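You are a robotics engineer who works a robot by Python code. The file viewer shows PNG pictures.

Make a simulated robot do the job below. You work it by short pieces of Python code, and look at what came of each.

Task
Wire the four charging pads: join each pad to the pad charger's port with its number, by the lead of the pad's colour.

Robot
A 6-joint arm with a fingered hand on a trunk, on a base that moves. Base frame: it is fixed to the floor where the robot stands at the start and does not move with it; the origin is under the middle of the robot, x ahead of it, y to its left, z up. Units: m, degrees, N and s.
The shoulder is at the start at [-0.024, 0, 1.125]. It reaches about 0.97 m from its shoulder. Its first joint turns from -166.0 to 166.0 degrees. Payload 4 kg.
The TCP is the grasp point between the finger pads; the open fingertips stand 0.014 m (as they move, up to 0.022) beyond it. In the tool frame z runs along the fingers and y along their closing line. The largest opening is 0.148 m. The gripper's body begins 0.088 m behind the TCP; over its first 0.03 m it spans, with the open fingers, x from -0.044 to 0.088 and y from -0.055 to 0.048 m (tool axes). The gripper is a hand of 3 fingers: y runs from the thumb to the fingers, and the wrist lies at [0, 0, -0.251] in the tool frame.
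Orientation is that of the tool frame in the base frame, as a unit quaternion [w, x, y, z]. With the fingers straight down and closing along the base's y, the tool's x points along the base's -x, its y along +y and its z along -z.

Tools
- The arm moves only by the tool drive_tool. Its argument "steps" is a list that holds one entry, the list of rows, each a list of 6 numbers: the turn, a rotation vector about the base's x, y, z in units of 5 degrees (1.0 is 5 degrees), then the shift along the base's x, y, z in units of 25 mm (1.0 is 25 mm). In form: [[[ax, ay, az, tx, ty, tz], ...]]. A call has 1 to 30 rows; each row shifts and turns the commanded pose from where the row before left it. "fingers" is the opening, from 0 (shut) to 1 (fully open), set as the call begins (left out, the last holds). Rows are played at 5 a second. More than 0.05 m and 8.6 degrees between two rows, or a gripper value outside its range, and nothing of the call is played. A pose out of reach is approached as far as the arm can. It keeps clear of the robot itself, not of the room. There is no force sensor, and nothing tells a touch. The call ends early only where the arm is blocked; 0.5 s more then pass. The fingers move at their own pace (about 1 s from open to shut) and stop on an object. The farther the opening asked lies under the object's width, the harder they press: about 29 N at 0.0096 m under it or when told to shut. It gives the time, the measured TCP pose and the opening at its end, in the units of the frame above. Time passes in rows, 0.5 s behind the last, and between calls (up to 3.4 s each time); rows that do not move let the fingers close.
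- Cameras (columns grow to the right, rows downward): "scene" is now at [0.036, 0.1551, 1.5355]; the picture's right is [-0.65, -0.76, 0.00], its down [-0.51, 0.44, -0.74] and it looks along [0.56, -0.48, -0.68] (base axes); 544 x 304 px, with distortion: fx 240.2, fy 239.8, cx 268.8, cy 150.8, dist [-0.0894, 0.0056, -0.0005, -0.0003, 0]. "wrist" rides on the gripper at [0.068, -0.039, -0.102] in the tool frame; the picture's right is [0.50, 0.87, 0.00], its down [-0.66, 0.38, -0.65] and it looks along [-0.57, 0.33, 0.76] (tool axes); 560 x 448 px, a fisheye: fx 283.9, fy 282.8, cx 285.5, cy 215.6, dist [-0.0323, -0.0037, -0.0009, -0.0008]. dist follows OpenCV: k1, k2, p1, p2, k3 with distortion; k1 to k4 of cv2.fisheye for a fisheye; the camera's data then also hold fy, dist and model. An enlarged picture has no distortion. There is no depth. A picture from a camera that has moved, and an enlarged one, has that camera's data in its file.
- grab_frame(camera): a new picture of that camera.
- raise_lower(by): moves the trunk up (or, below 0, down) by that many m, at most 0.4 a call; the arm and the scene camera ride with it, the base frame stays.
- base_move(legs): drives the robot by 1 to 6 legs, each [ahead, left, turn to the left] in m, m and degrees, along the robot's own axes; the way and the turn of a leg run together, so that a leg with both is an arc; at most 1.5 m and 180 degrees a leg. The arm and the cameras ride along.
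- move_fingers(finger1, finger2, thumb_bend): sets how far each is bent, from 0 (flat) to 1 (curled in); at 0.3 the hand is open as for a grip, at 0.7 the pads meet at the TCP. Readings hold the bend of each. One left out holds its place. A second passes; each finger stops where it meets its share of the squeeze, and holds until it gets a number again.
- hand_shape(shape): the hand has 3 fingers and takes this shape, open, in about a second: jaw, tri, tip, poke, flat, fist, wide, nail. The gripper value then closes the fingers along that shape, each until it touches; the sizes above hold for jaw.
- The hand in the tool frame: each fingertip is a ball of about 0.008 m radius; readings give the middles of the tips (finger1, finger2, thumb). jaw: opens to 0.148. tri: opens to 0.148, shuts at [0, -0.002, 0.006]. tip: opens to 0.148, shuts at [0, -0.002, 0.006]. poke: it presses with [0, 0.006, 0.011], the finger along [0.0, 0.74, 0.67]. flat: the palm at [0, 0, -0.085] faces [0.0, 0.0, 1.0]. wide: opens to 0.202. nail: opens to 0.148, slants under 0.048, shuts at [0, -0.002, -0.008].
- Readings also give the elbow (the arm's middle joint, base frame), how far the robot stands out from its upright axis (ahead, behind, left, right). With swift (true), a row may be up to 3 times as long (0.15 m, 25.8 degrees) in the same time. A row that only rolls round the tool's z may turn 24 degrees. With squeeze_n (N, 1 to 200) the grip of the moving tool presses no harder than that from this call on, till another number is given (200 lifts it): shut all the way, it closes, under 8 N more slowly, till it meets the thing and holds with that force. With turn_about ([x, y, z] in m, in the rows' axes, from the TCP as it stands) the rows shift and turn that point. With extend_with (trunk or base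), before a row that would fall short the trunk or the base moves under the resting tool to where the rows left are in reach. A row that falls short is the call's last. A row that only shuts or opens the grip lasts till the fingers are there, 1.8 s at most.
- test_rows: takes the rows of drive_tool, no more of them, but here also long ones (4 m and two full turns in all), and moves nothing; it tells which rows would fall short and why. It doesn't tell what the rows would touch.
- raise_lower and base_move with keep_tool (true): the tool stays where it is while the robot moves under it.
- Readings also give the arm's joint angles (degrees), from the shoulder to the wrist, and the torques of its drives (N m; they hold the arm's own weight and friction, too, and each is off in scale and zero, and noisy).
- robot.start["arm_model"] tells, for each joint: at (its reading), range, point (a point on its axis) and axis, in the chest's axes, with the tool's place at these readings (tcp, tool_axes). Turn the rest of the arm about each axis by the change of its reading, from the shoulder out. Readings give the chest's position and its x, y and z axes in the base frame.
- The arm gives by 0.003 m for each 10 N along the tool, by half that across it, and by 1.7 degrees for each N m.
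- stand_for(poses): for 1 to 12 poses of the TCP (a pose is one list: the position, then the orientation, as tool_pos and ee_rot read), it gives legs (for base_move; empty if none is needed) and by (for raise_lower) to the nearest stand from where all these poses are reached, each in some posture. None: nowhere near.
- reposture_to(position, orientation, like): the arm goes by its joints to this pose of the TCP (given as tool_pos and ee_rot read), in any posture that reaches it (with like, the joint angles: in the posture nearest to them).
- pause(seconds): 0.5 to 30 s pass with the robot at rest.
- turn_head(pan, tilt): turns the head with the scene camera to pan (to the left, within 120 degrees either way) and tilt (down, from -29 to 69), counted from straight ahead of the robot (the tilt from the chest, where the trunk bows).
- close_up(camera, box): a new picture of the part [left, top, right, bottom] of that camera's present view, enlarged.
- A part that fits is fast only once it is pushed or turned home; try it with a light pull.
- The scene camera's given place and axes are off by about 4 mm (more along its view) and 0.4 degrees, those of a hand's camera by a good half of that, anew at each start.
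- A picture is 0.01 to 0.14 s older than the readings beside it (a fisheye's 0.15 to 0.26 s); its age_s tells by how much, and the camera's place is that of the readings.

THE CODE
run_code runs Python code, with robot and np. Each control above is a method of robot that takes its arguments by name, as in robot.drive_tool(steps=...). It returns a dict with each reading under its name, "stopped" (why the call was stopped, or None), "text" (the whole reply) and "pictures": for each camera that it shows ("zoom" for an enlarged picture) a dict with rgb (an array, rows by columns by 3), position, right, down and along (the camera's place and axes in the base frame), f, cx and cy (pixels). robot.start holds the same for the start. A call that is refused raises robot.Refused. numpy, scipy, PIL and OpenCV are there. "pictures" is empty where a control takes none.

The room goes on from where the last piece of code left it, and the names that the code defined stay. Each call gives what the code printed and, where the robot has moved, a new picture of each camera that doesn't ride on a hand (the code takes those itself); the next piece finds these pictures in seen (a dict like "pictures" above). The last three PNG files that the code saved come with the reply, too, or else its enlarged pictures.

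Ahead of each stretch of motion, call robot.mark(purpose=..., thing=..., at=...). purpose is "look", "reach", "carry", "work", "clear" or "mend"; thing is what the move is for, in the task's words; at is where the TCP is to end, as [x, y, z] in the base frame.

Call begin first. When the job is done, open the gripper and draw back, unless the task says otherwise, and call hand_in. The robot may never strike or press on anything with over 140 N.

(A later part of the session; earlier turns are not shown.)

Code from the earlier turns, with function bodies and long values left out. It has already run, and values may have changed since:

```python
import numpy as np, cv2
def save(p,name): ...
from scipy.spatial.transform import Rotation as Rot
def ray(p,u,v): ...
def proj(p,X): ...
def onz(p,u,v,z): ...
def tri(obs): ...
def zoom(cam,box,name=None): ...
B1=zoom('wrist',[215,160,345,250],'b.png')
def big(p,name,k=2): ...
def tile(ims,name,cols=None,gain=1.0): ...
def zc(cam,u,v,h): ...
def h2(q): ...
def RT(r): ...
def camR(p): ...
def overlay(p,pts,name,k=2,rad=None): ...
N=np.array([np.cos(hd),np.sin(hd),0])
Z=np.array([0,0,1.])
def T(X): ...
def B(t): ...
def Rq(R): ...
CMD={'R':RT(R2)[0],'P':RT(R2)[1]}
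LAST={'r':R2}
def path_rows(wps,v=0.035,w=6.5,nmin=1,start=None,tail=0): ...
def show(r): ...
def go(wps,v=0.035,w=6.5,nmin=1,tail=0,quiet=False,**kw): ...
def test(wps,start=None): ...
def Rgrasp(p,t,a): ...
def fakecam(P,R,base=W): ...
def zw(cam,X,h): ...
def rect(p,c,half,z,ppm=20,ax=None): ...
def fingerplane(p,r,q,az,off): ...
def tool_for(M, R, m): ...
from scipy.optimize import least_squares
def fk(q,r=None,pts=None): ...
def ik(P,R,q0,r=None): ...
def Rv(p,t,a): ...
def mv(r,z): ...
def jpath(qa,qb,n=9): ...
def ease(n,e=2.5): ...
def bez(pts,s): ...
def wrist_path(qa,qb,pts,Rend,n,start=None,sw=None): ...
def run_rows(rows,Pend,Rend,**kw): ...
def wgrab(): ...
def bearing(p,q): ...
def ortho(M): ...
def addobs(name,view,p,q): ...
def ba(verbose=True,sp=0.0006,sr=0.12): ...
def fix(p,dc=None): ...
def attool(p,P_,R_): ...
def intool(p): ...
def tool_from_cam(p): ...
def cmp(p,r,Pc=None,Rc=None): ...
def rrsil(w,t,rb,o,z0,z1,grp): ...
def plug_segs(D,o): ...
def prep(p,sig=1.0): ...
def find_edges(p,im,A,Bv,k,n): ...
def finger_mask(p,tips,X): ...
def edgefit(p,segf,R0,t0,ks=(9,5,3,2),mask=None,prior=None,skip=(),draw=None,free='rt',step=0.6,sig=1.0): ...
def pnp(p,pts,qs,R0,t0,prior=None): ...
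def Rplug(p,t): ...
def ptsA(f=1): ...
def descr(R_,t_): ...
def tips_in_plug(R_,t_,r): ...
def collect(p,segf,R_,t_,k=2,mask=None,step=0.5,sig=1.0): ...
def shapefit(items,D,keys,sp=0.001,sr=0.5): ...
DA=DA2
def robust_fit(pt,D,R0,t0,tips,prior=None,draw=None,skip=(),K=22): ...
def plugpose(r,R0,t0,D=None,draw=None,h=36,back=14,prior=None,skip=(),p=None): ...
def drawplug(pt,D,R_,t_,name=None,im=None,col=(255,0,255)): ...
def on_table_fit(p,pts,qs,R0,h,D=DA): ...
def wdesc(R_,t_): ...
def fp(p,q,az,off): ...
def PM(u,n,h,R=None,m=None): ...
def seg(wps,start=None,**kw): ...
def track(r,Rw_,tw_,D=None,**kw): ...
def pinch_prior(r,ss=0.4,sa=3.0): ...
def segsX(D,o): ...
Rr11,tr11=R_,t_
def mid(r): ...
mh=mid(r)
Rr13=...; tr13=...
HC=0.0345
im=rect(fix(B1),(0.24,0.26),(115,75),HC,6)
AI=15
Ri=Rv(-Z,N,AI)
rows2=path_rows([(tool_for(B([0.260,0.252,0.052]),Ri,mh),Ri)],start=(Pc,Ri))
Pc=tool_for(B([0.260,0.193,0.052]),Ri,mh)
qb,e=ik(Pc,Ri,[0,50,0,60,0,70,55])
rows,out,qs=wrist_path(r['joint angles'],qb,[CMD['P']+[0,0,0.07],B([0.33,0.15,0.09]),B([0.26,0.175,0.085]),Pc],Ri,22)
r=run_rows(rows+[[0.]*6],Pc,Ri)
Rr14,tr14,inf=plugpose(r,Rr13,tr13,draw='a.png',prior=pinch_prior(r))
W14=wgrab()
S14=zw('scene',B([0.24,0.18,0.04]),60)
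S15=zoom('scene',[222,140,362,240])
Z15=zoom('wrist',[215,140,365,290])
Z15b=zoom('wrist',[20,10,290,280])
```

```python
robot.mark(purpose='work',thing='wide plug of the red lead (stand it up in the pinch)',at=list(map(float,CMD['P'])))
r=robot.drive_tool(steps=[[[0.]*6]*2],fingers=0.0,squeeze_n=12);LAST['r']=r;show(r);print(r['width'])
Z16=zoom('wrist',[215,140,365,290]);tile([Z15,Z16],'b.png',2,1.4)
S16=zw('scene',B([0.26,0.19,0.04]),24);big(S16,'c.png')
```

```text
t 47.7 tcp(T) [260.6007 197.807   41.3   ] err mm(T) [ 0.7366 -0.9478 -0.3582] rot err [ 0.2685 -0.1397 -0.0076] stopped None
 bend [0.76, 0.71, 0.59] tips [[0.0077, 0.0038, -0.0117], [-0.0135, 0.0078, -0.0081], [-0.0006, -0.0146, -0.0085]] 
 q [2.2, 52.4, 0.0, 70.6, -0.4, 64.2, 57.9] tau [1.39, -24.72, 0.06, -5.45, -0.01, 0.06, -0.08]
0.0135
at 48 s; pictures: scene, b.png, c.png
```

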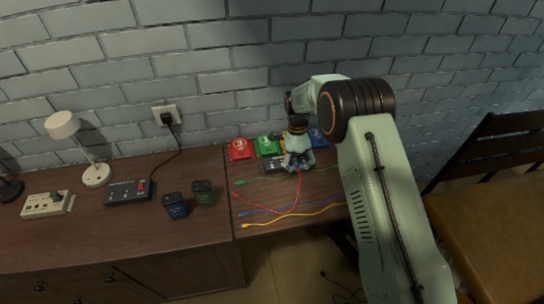

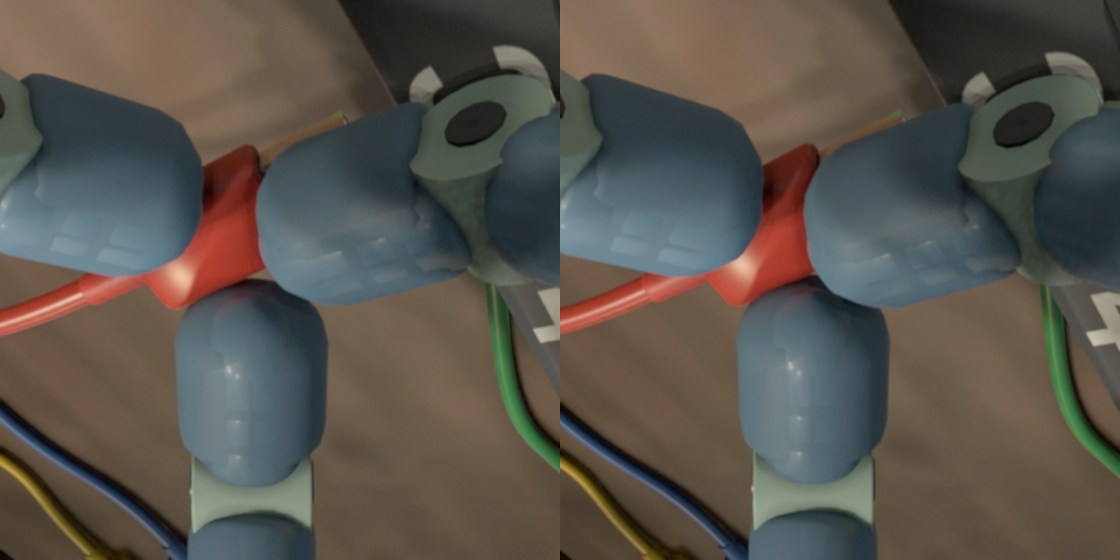

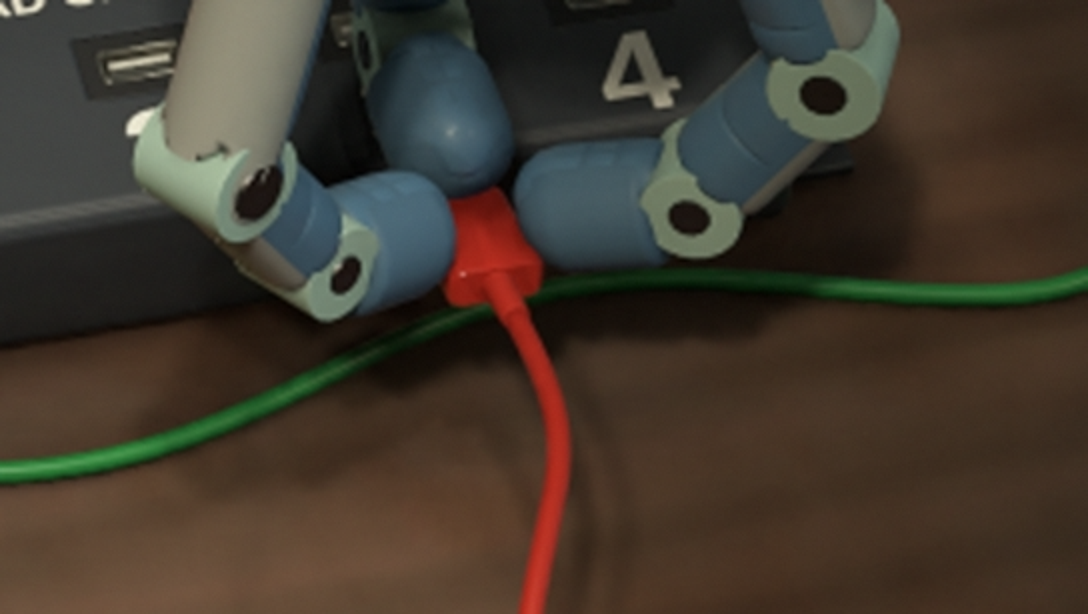

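```python
Z16z=zoom('wrist',[225,160,325,260]);pt=intool(Z16z)
im=drawplug(pt,DA,Rr11,tr11,'a.png')
```

```text
at 48 s; pictures: a.png
```

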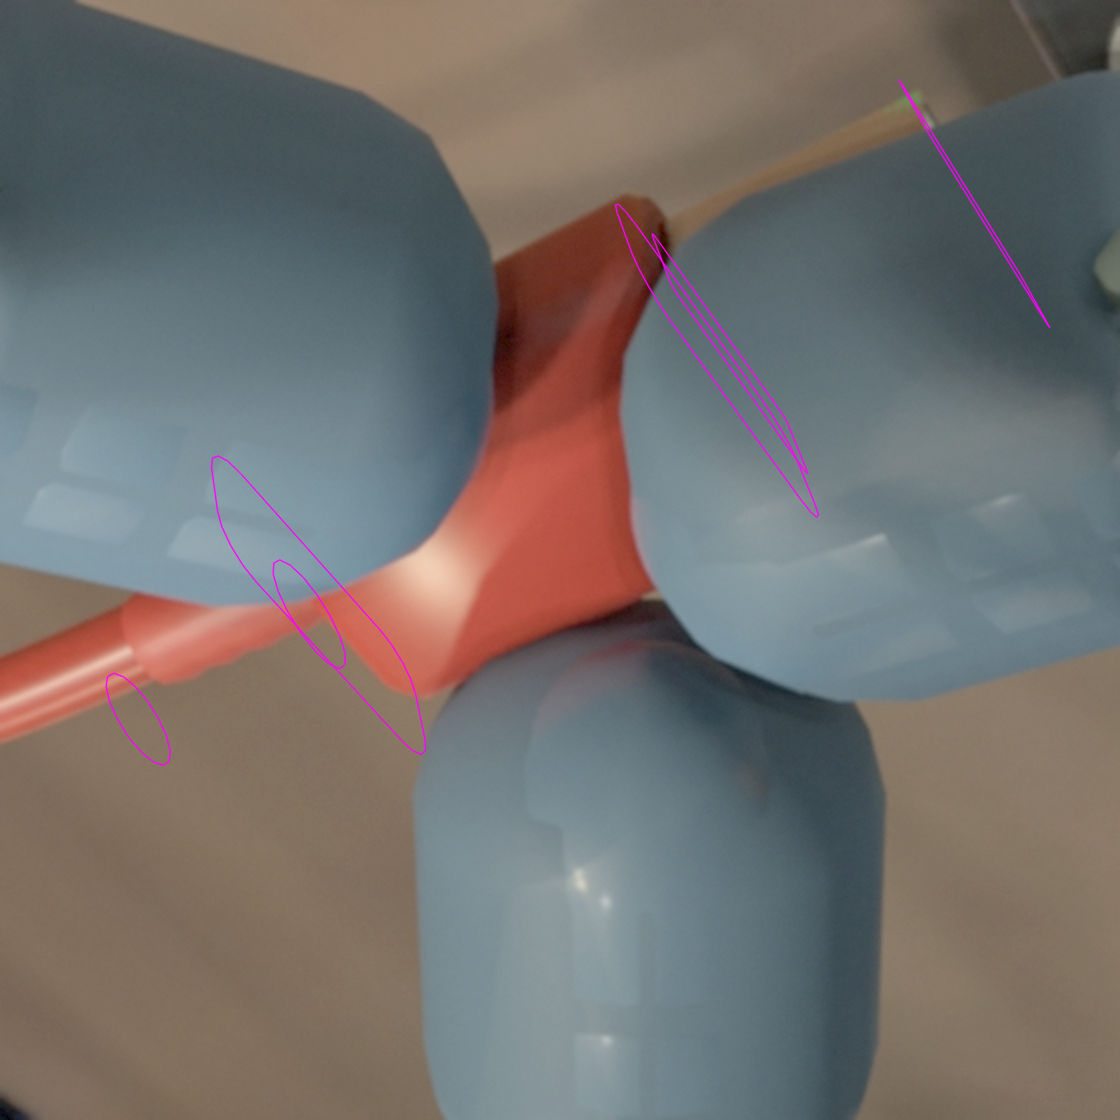

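```python
def pnp2(p,pts,qs,R0,t0,prior=None,sig=1.0):
    pts=np.array(pts,float)/1000;qs=np.array(qs,float)
    def f(x):
        Rr=Rot.from_rotvec(x[3:]).as_matrix()@R0
        return np.concatenate([(proj(p,t0+x[:3]+pts@Rr.T)-qs).ravel()/sig,x[:3]/0.02,x[3:]/1.0,prior(Rr,t0+x[:3]) if prior else []])
    s=least_squares(f,np.zeros(6),x_scale=1e-3);print('pnp res',s.fun[:2*len(pts)].round(1));return Rot.from_rotvec(s.x[3:]).as_matrix()@R0,t0+s.x[:3]
R_,t_=pnp2(pt,[[5.7,-2.15,0],[5.7,2.15,0],[0,0,-42.1],[-7.0,3.2,-32.6],[7.0,-3.2,-12.4]],[h2(q) for q in [(916,90),(938,122),(150,640),(422,696),(628,196)]],Rr11,tr11,prior=pinch_prior(r,0.5,8),sig=1.5)
print(descr(R_,t_),tips_in_plug(R_,t_,r).round(1).tolist())
drawplug(pt,DA,R_,t_,'a.png');Rr16,tr16=R_,t_
Z16z=zoom('wrist',[225,160,325,260])
```

```text
pnp res [ 0.  -2.7 -2.3  3.2  0.7  1.2 -2.5  1.2  3.8 -3.4]
tip [  2.08 -14.74   6.39] slant 84.03 lean 0.66 roll 0.75 [[2.3, 17.4, -8.0], [-11.9, 11.9, -23.8], [14.0, 12.6, -24.2]]
at 48 s; pictures: a.png
```

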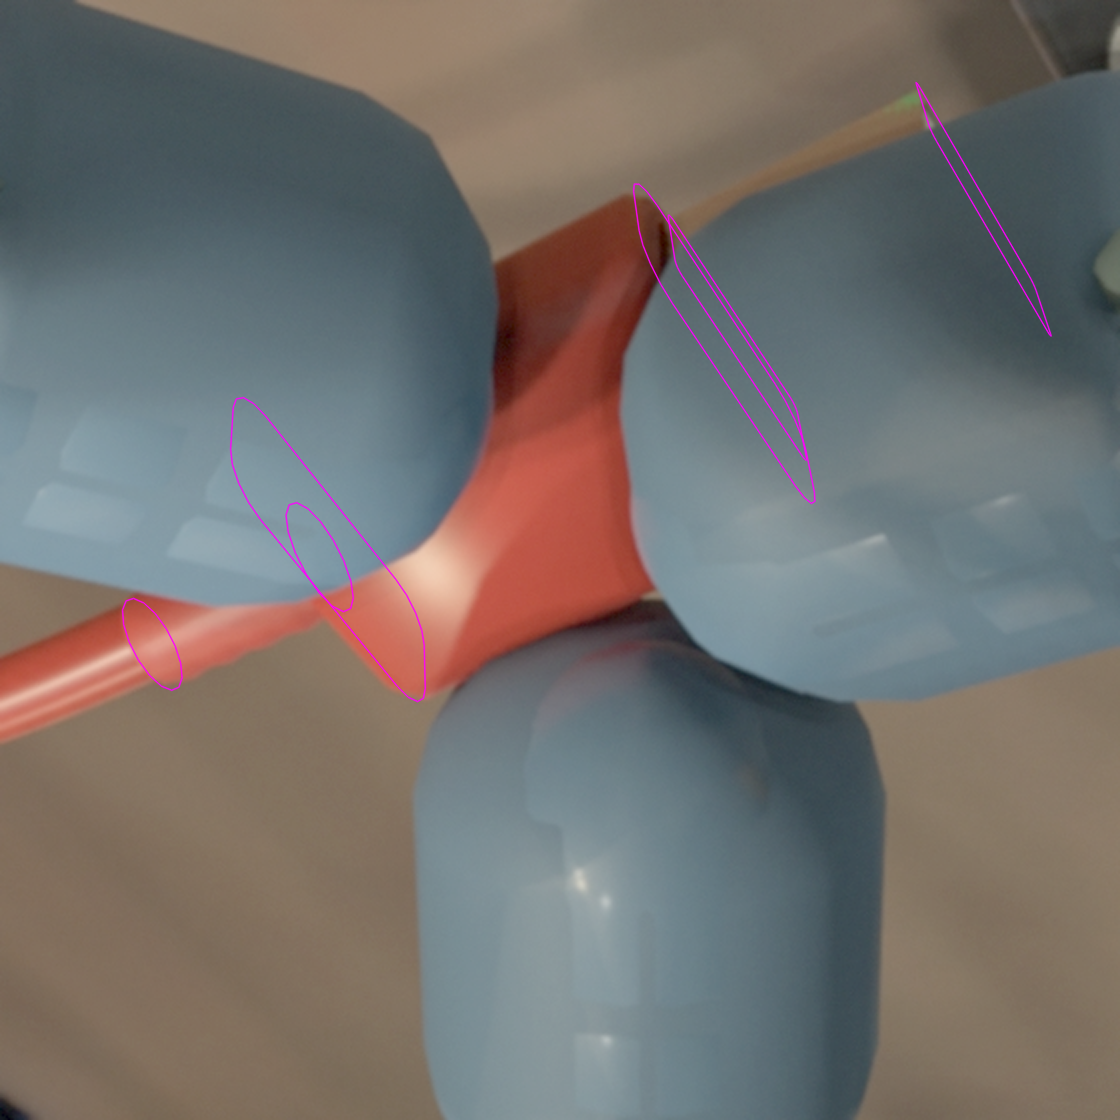

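```python
mh=mid(r)
R0v=Rv(-Z,N,0)
robot.mark(purpose='mend',thing='wide plug of the red lead',at=list(map(float,tool_for(B([0.31,0.145,0.034]),R0v,mh))))
r=go([(tool_for(B([0.31,0.145,0.034]),R0v,mh),R0v)],v=0.02,w=5)
r=robot.move_fingers(finger1=0.72);LAST['r']=r;show(r);print(r['width'],r['shape'])
Z17=zoom('wrist',[215,140,365,290]);big(Z17,'b.png')
S17=zw('scene',B([0.30,0.14,0.03]),28);big(S17,'c.png')
```

```text
t 49.2 tcp(T) [308.9305 150.8871  25.5   ] err mm(T) [-0.489  -1.9184 -0.2   ] rot err [ 0.1964 -0.1644 -0.1425] stopped None
 bend [0.76, 0.75, 0.61] tips [[0.0058, 0.0031, -0.011], [-0.0086, 0.0036, -0.0108], [0.0, -0.0117, -0.0099]] 
 q [7.9, 40.7, 0.0, 99.0, 1.8, 32.4, 50.5] tau [1.85, -21.47, 0.36, -4.45, -0.13, -0.31, -0.09]
t 50.5 tcp(T) [308.8428 151.174   25.6   ] err mm(T) [-0.5767 -1.6315 -0.1   ] rot err [ 0.0914 -0.2101 -0.1425] stopped None
 bend [0.74, 0.73, 0.63] tips [[0.0035, 0.0037, -0.0021], [-0.0084, 0.0035, -0.0063], [-0.0002, -0.0091, -0.0065]] 
 q [7.8, 40.8, 0.0, 98.9, 1.8, 32.6, 50.6] tau [1.96, -20.84, 0.48, -4.31, -0.06, -0.11, -0.08]
0.0 fingers
at 51 s; pictures: scene, b.png, c.png
```

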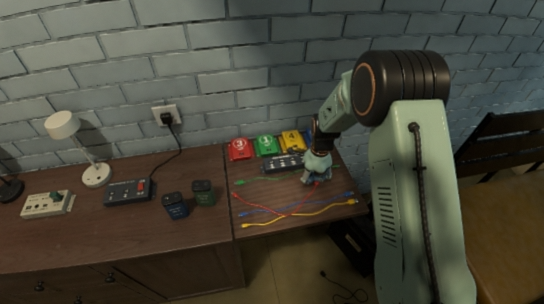

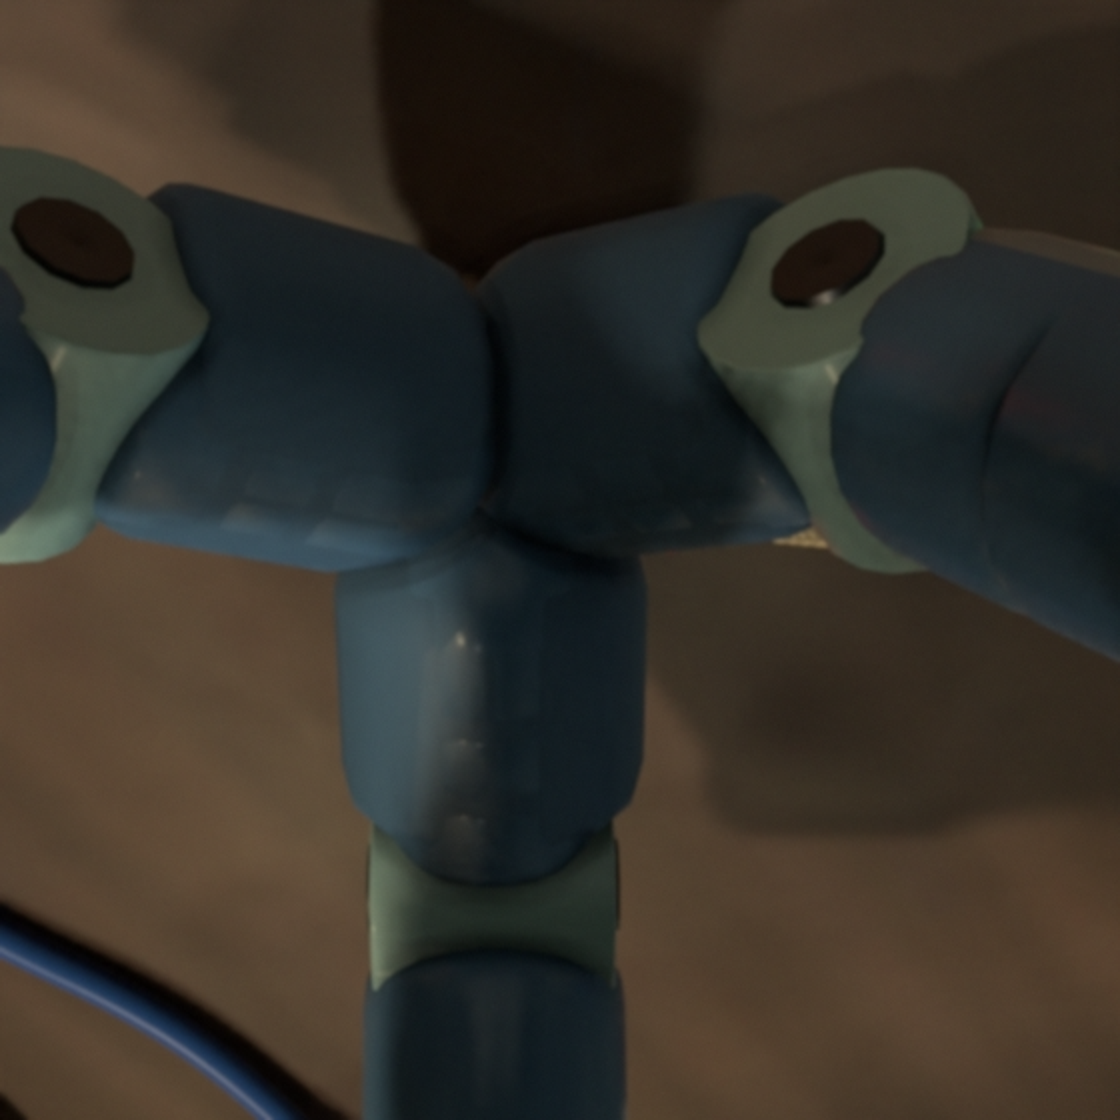

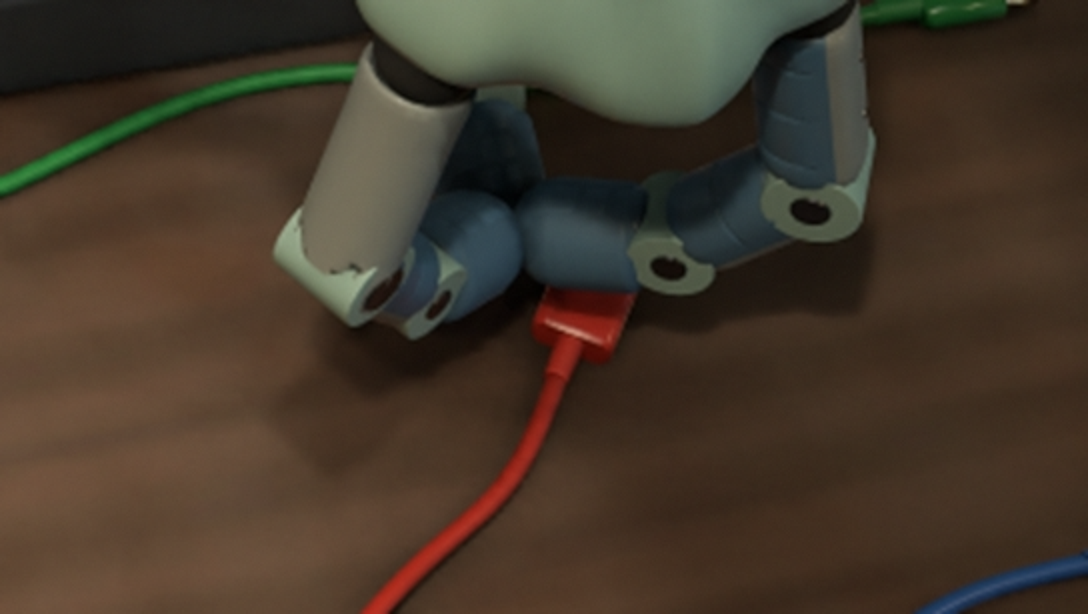

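```python
r=robot.move_fingers(finger1=0.6);LAST['r']=r;show(r);print(r['width'],r['shape'])
Z17=zoom('wrist',[215,140,365,290]);big(Z17,'b.png')
```

```text
t 51.6 tcp(T) [308.8428 151.174   25.6   ] err mm(T) [-0.5767 -1.6315 -0.1   ] rot err [ 0.0914 -0.2101 -0.1425] stopped None
 bend [0.62, 0.74, 0.64] tips [[0.0202, 0.0114, 0.0046], [-0.0064, 0.004, -0.0071], [0.0001, -0.008, -0.0083]] 
 q [7.8, 40.8, 0.0, 98.9, 1.8, 32.6, 50.6] tau [1.46, -21.14, 0.63, -4.28, 0.01, -0.22, -0.08]
0.0167 fingers
at 52 s; pictures: scene, b.png
```

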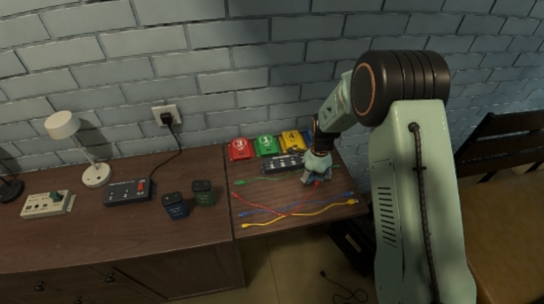

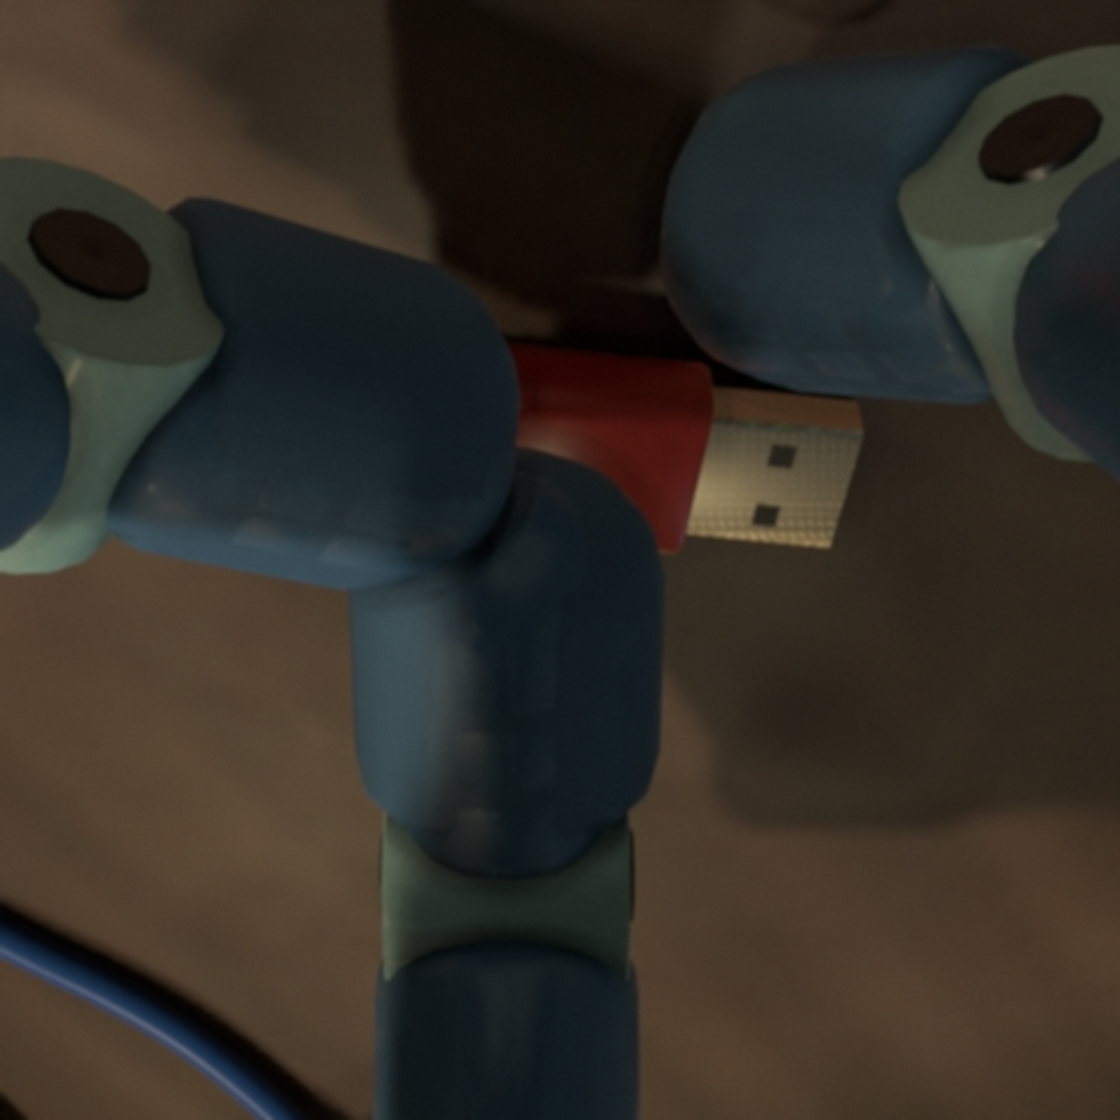

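```python
r=robot.move_fingers(finger1=0.653,finger2=0.622,thumb_bend=0.622);LAST['r']=r;show(r)
pw=attool(Z17,CMD['P'],CMD['R'])
Rr_,tr_=on_table_fit(pw,ptsA(),[h2(q) for q in [(862,433),(830,547),(783,456),(765,515)]],Rplug(N,Z),0.0035)
print(wdesc(Rr_,tr_))
Rr17,tr17,inf=plugpose({'fingertips':[[0.0202, 0.0114, 0.0046], [-0.0064, 0.004, -0.0071], [0.0001, -0.008, -0.0083]]},CMD['R'].T@Rr_,CMD['R'].T@(tr_-CMD['P']),p=Z17)
Rr_,tr_=CMD['R']@Rr17,CMD['P']+CMD['R']@tr17;print(wdesc(Rr_,tr_))
Z18=zoom('wrist',[215,140,365,290]);big(Z18,'b.png')
```

```text
t 52.9 tcp(T) [308.8428 151.174   25.6   ] err mm(T) [-0.5767 -1.6315 -0.1   ] rot err [ 0.0914 -0.2101 -0.1425] stopped None
 bend [0.65, 0.67, 0.62] tips [[0.0157, 0.0086, 0.0051], [-0.0145, 0.0093, 0.001], [-0.0001, -0.0178, 0.0023]] 
 q [7.8, 40.8, 0.0, 98.9, 1.8, 32.6, 50.6] tau [1.35, -20.93, 0.4, -4.48, -0.06, -0.2, -0.05]
tip [341.25 164.88   3.5 ] axis [0.594 0.805 0.   ] (yaw 53.6) top [0. 0. 1.]
tip [ 31.49 -11.99  21.78] slant 88.47 lean 37.54 roll -0.23 {'body+': (23, 0.06, 0.11), 'body-': (1, -0.5, 0.5), 'hole': (24, 0.05, 0.19), 'shell+': (12, 0.05, 0.17), 'shell-': (12, 0.09, 0.09), 'tip': (16, 0.0, 0.04), 'tipside': (6, 0.34, 0.34)}
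 tips in plug [[31.8, 17.3, -10.8], [9.9, 28.4, -28.1], [20.4, 29.6, -36.7]]
tip [340.91 164.8    3.92] axis [ 0.609  0.793 -0.021] (yaw 52.5) top [0.003 0.024 1.   ]
at 53 s; pictures: scene, b.png
```

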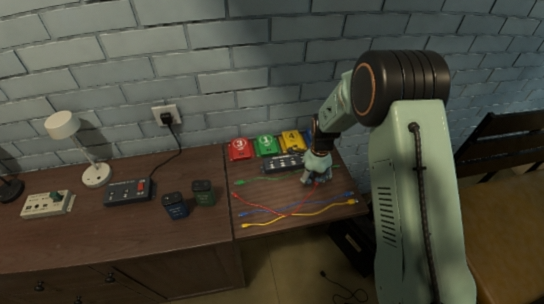

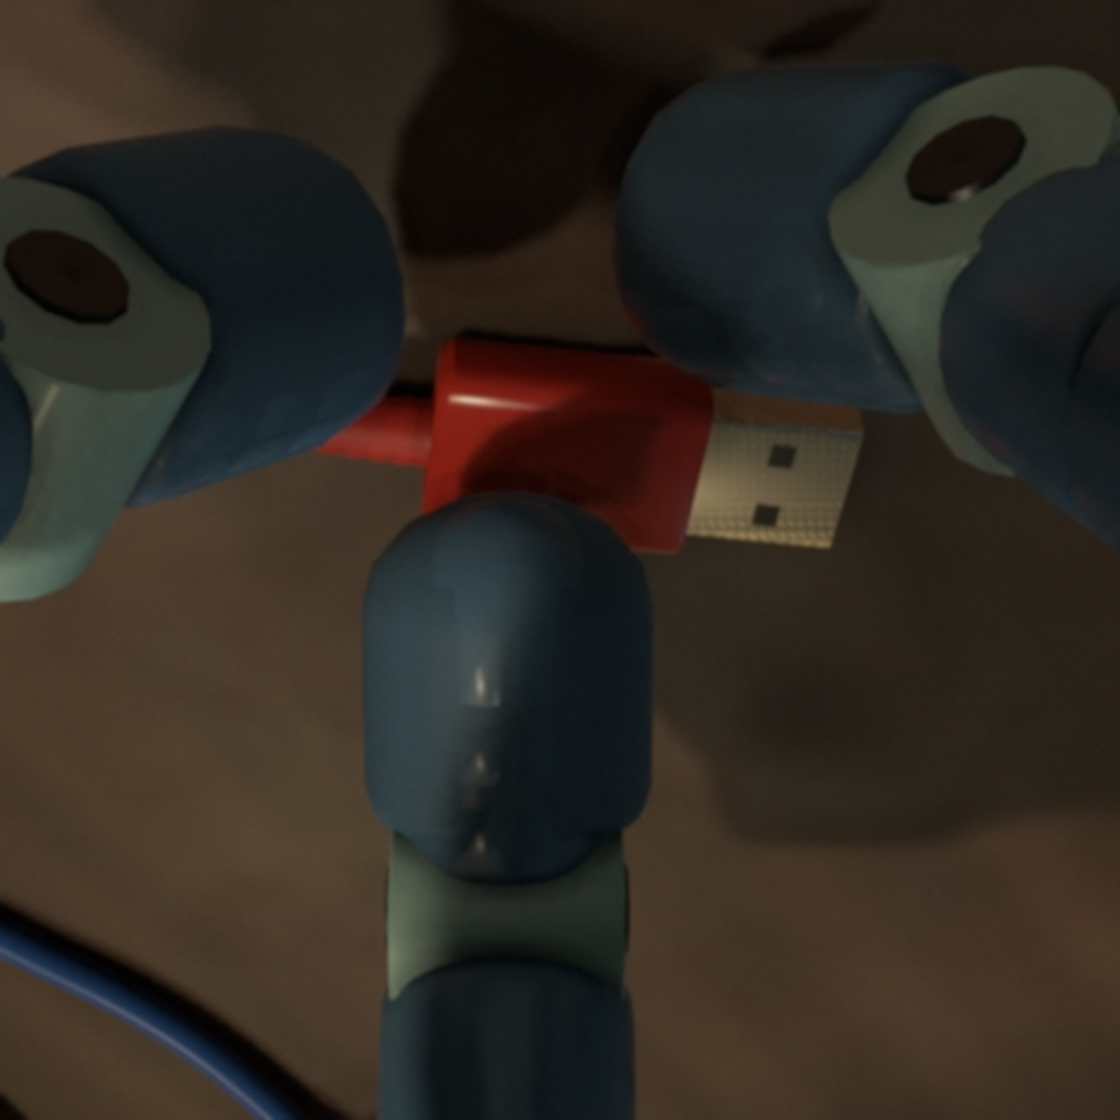

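```python
def flat(R_):
    p=R_[:,2]-Z*(R_[2,2]);return p/np.linalg.norm(p)
pd=flat(Rr_);Rg=Rv(pd,Z,81);mj=mv(0.0222,0.006)
def grasp_pose(tw_,pd,back,h,R_,m): 
    M=tw_-pd*back/1000;M[2]=tw_[2]+h/1000;return tool_for(M,R_,m)
Pg=grasp_pose(tr_,pd,31.5,4.5,Rg,mj)
robot.mark(purpose='reach',thing='wide plug of the red lead',at=list(map(float,Pg)))
rows,st=seg([([(Pg+[0,0,0.016],Rg)],0.015,0),([(Pg+[0,0,0.005],Rg)],0.006,1)])
r=run_rows(rows,*st)
Rr18,tr18,inf=track(r,Rr_,tr_,draw='a.png');cmp(inf['p'],r)
```

```text
t 55.6 tcp(T) [329.2456 147.3731  22.8   ] err mm(T) [ 1.4178 -0.3971  1.7167] rot err [ 0.0028 -0.1478  0.0894] stopped None
 bend [0.65, 0.62, 0.62] tips [[0.0157, 0.0086, 0.0051], [-0.0197, 0.0111, 0.0057], [0.0001, -0.0219, 0.0054]] 
 q [7.9, 38.3, 0.0, 106.6, -10.3, 20.1, 99.0] tau [1.5, -20.33, -0.07, -4.43, -0.14, -0.48, -0.1]
tip [ -0.76 -17.61  22.64] slant 80.62 lean -0.17 roll -0.74 {'body+': (20, 0.15, 0.22), 'body-': (23, 0.02, 0.16), 'hole': (6, -0.12, 0.25), 'shell+': (12, -0.29, 0.29), 'tip': (1, 0.44, 0.44), 'tipside': (6, 0.06, 0.22)}
 tips in plug [[-0.1, 17.4, -2.6], [-20.0, 12.2, -31.6], [18.5, 12.1, -30.9]]
 cmd frame tip [339.98 164.83   1.48] axis [ 0.607  0.795 -0.007] (yaw 52.6) top [ 0.014 -0.003  1.   ]
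  cam [ 0.43 -0.3   3.53] [-0.09 -0.13  0.14]
  read [ 1.42 -0.4   1.72] [ 0.   -0.15  0.09]
  fk [ 0.02 -2.04  1.99] [-0.08 -0.13  0.05]
at 56 s; pictures: scene, a.png
```

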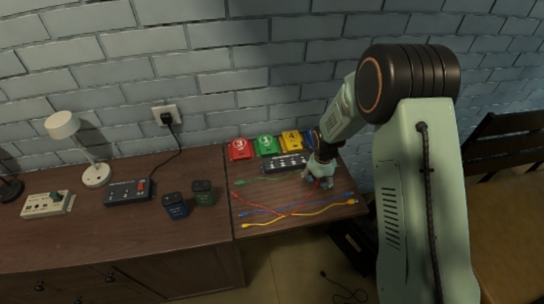

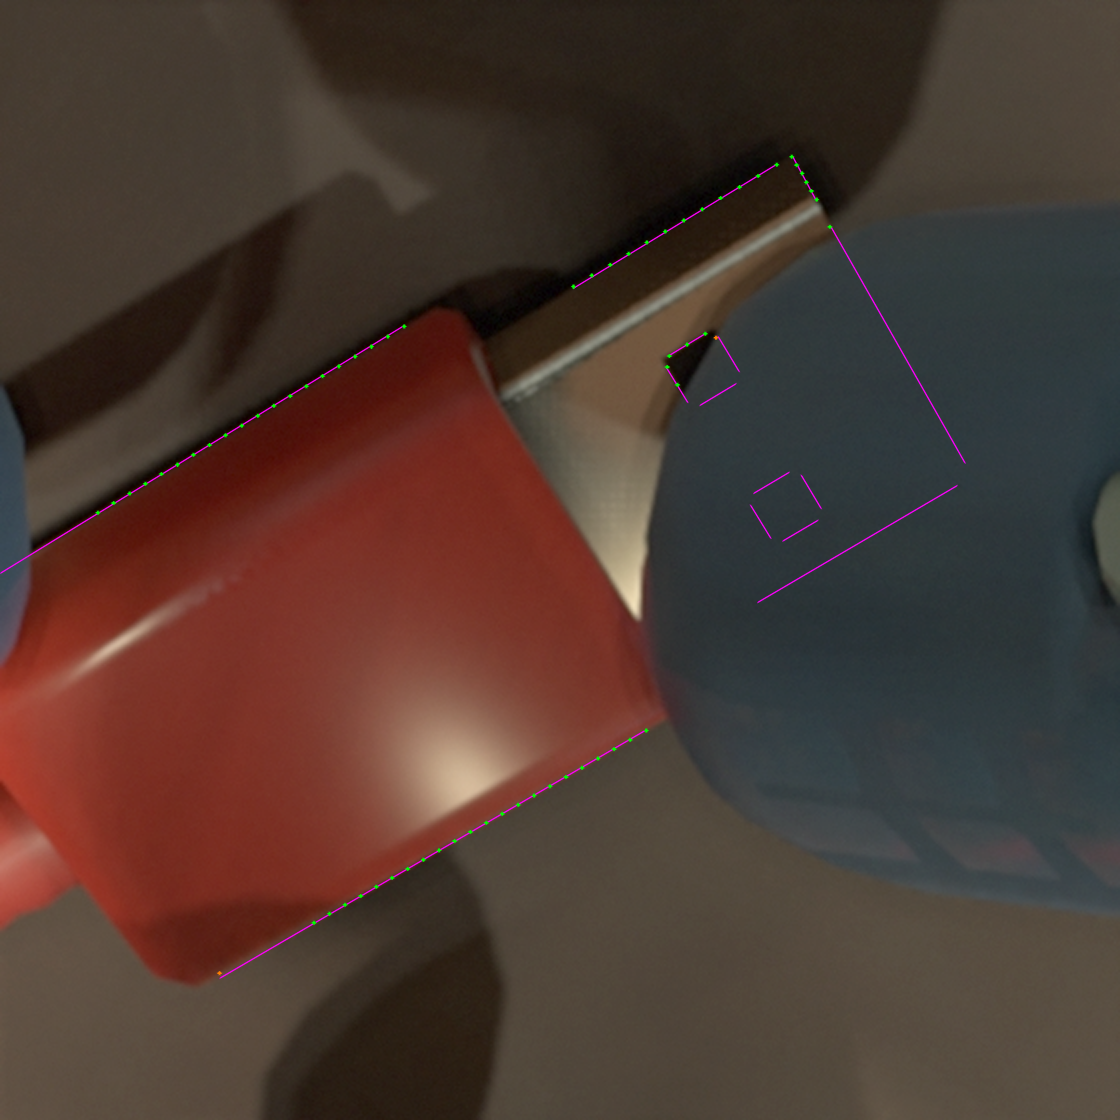

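```python
sdir=(CMD['R']@Rr18)[:,0]
r=go([(CMD['P']+sdir*0.0004-Z*0.0085,Rg)],v=0.004,tail=1)
def tilt(R_,t_,deg,piv):
    Rn=R_@Rot.from_euler('x',deg,degrees=True).as_matrix();pv=np.array(piv)/1000
    return Rn,t_+R_@pv-Rn@pv
R0,t0=tilt(Rr18,tr18+Rg.T@Z*0.008,7,[0,-4,-12.5])
Rr19,tr19,inf=plugpose(r,R0,t0,draw='a.png',back=18,h=40);cmp(inf['p'],r)
S19=zw('scene',B([0.32,0.14,0.01]),24);big(S19,'c.png')
```

```text
t 57.1 tcp(T) [328.2917 148.4409  17.4   ] err mm(T) [0.7817 0.4278 4.8116] rot err [ 0.111  -0.0164 -0.0096] stopped None
 bend [0.65, 0.62, 0.62] tips [[0.015, 0.009, 0.0054], [-0.0192, 0.0106, 0.0061], [0.0003, -0.0217, 0.0056]] 
 q [7.9, 39.2, 0.0, 106.2, -10.5, 19.5, 99.2] tau [0.6, -16.43, 0.13, -2.94, 0.05, -0.3, 0.0]
tip [  1.15 -17.5   19.38] slant 74.47 lean 0.06 roll 13.21 {'body+': (24, 0.08, 0.16), 'body-': (28, 0.03, 0.05), 'hole': (3, 0.09, 0.11), 'shell+': (12, -0.24, 0.25), 'tipside': (6, 0.02, 0.14)}
 tips in plug [[-2.2, 13.3, -3.8], [-18.4, 0.9, -31.3], [18.2, 10.2, -30.8]]
  cam [ 1.29 -0.13  5.37] [ 0.12 -0.07 -0.01]
  read [0.78 0.43 4.81] [ 0.11 -0.02 -0.01]
  fk [ 0.7  -1.09  4.46] [ 0.05 -0.11  0.07]
at 57 s; pictures: scene, a.png, c.png
```

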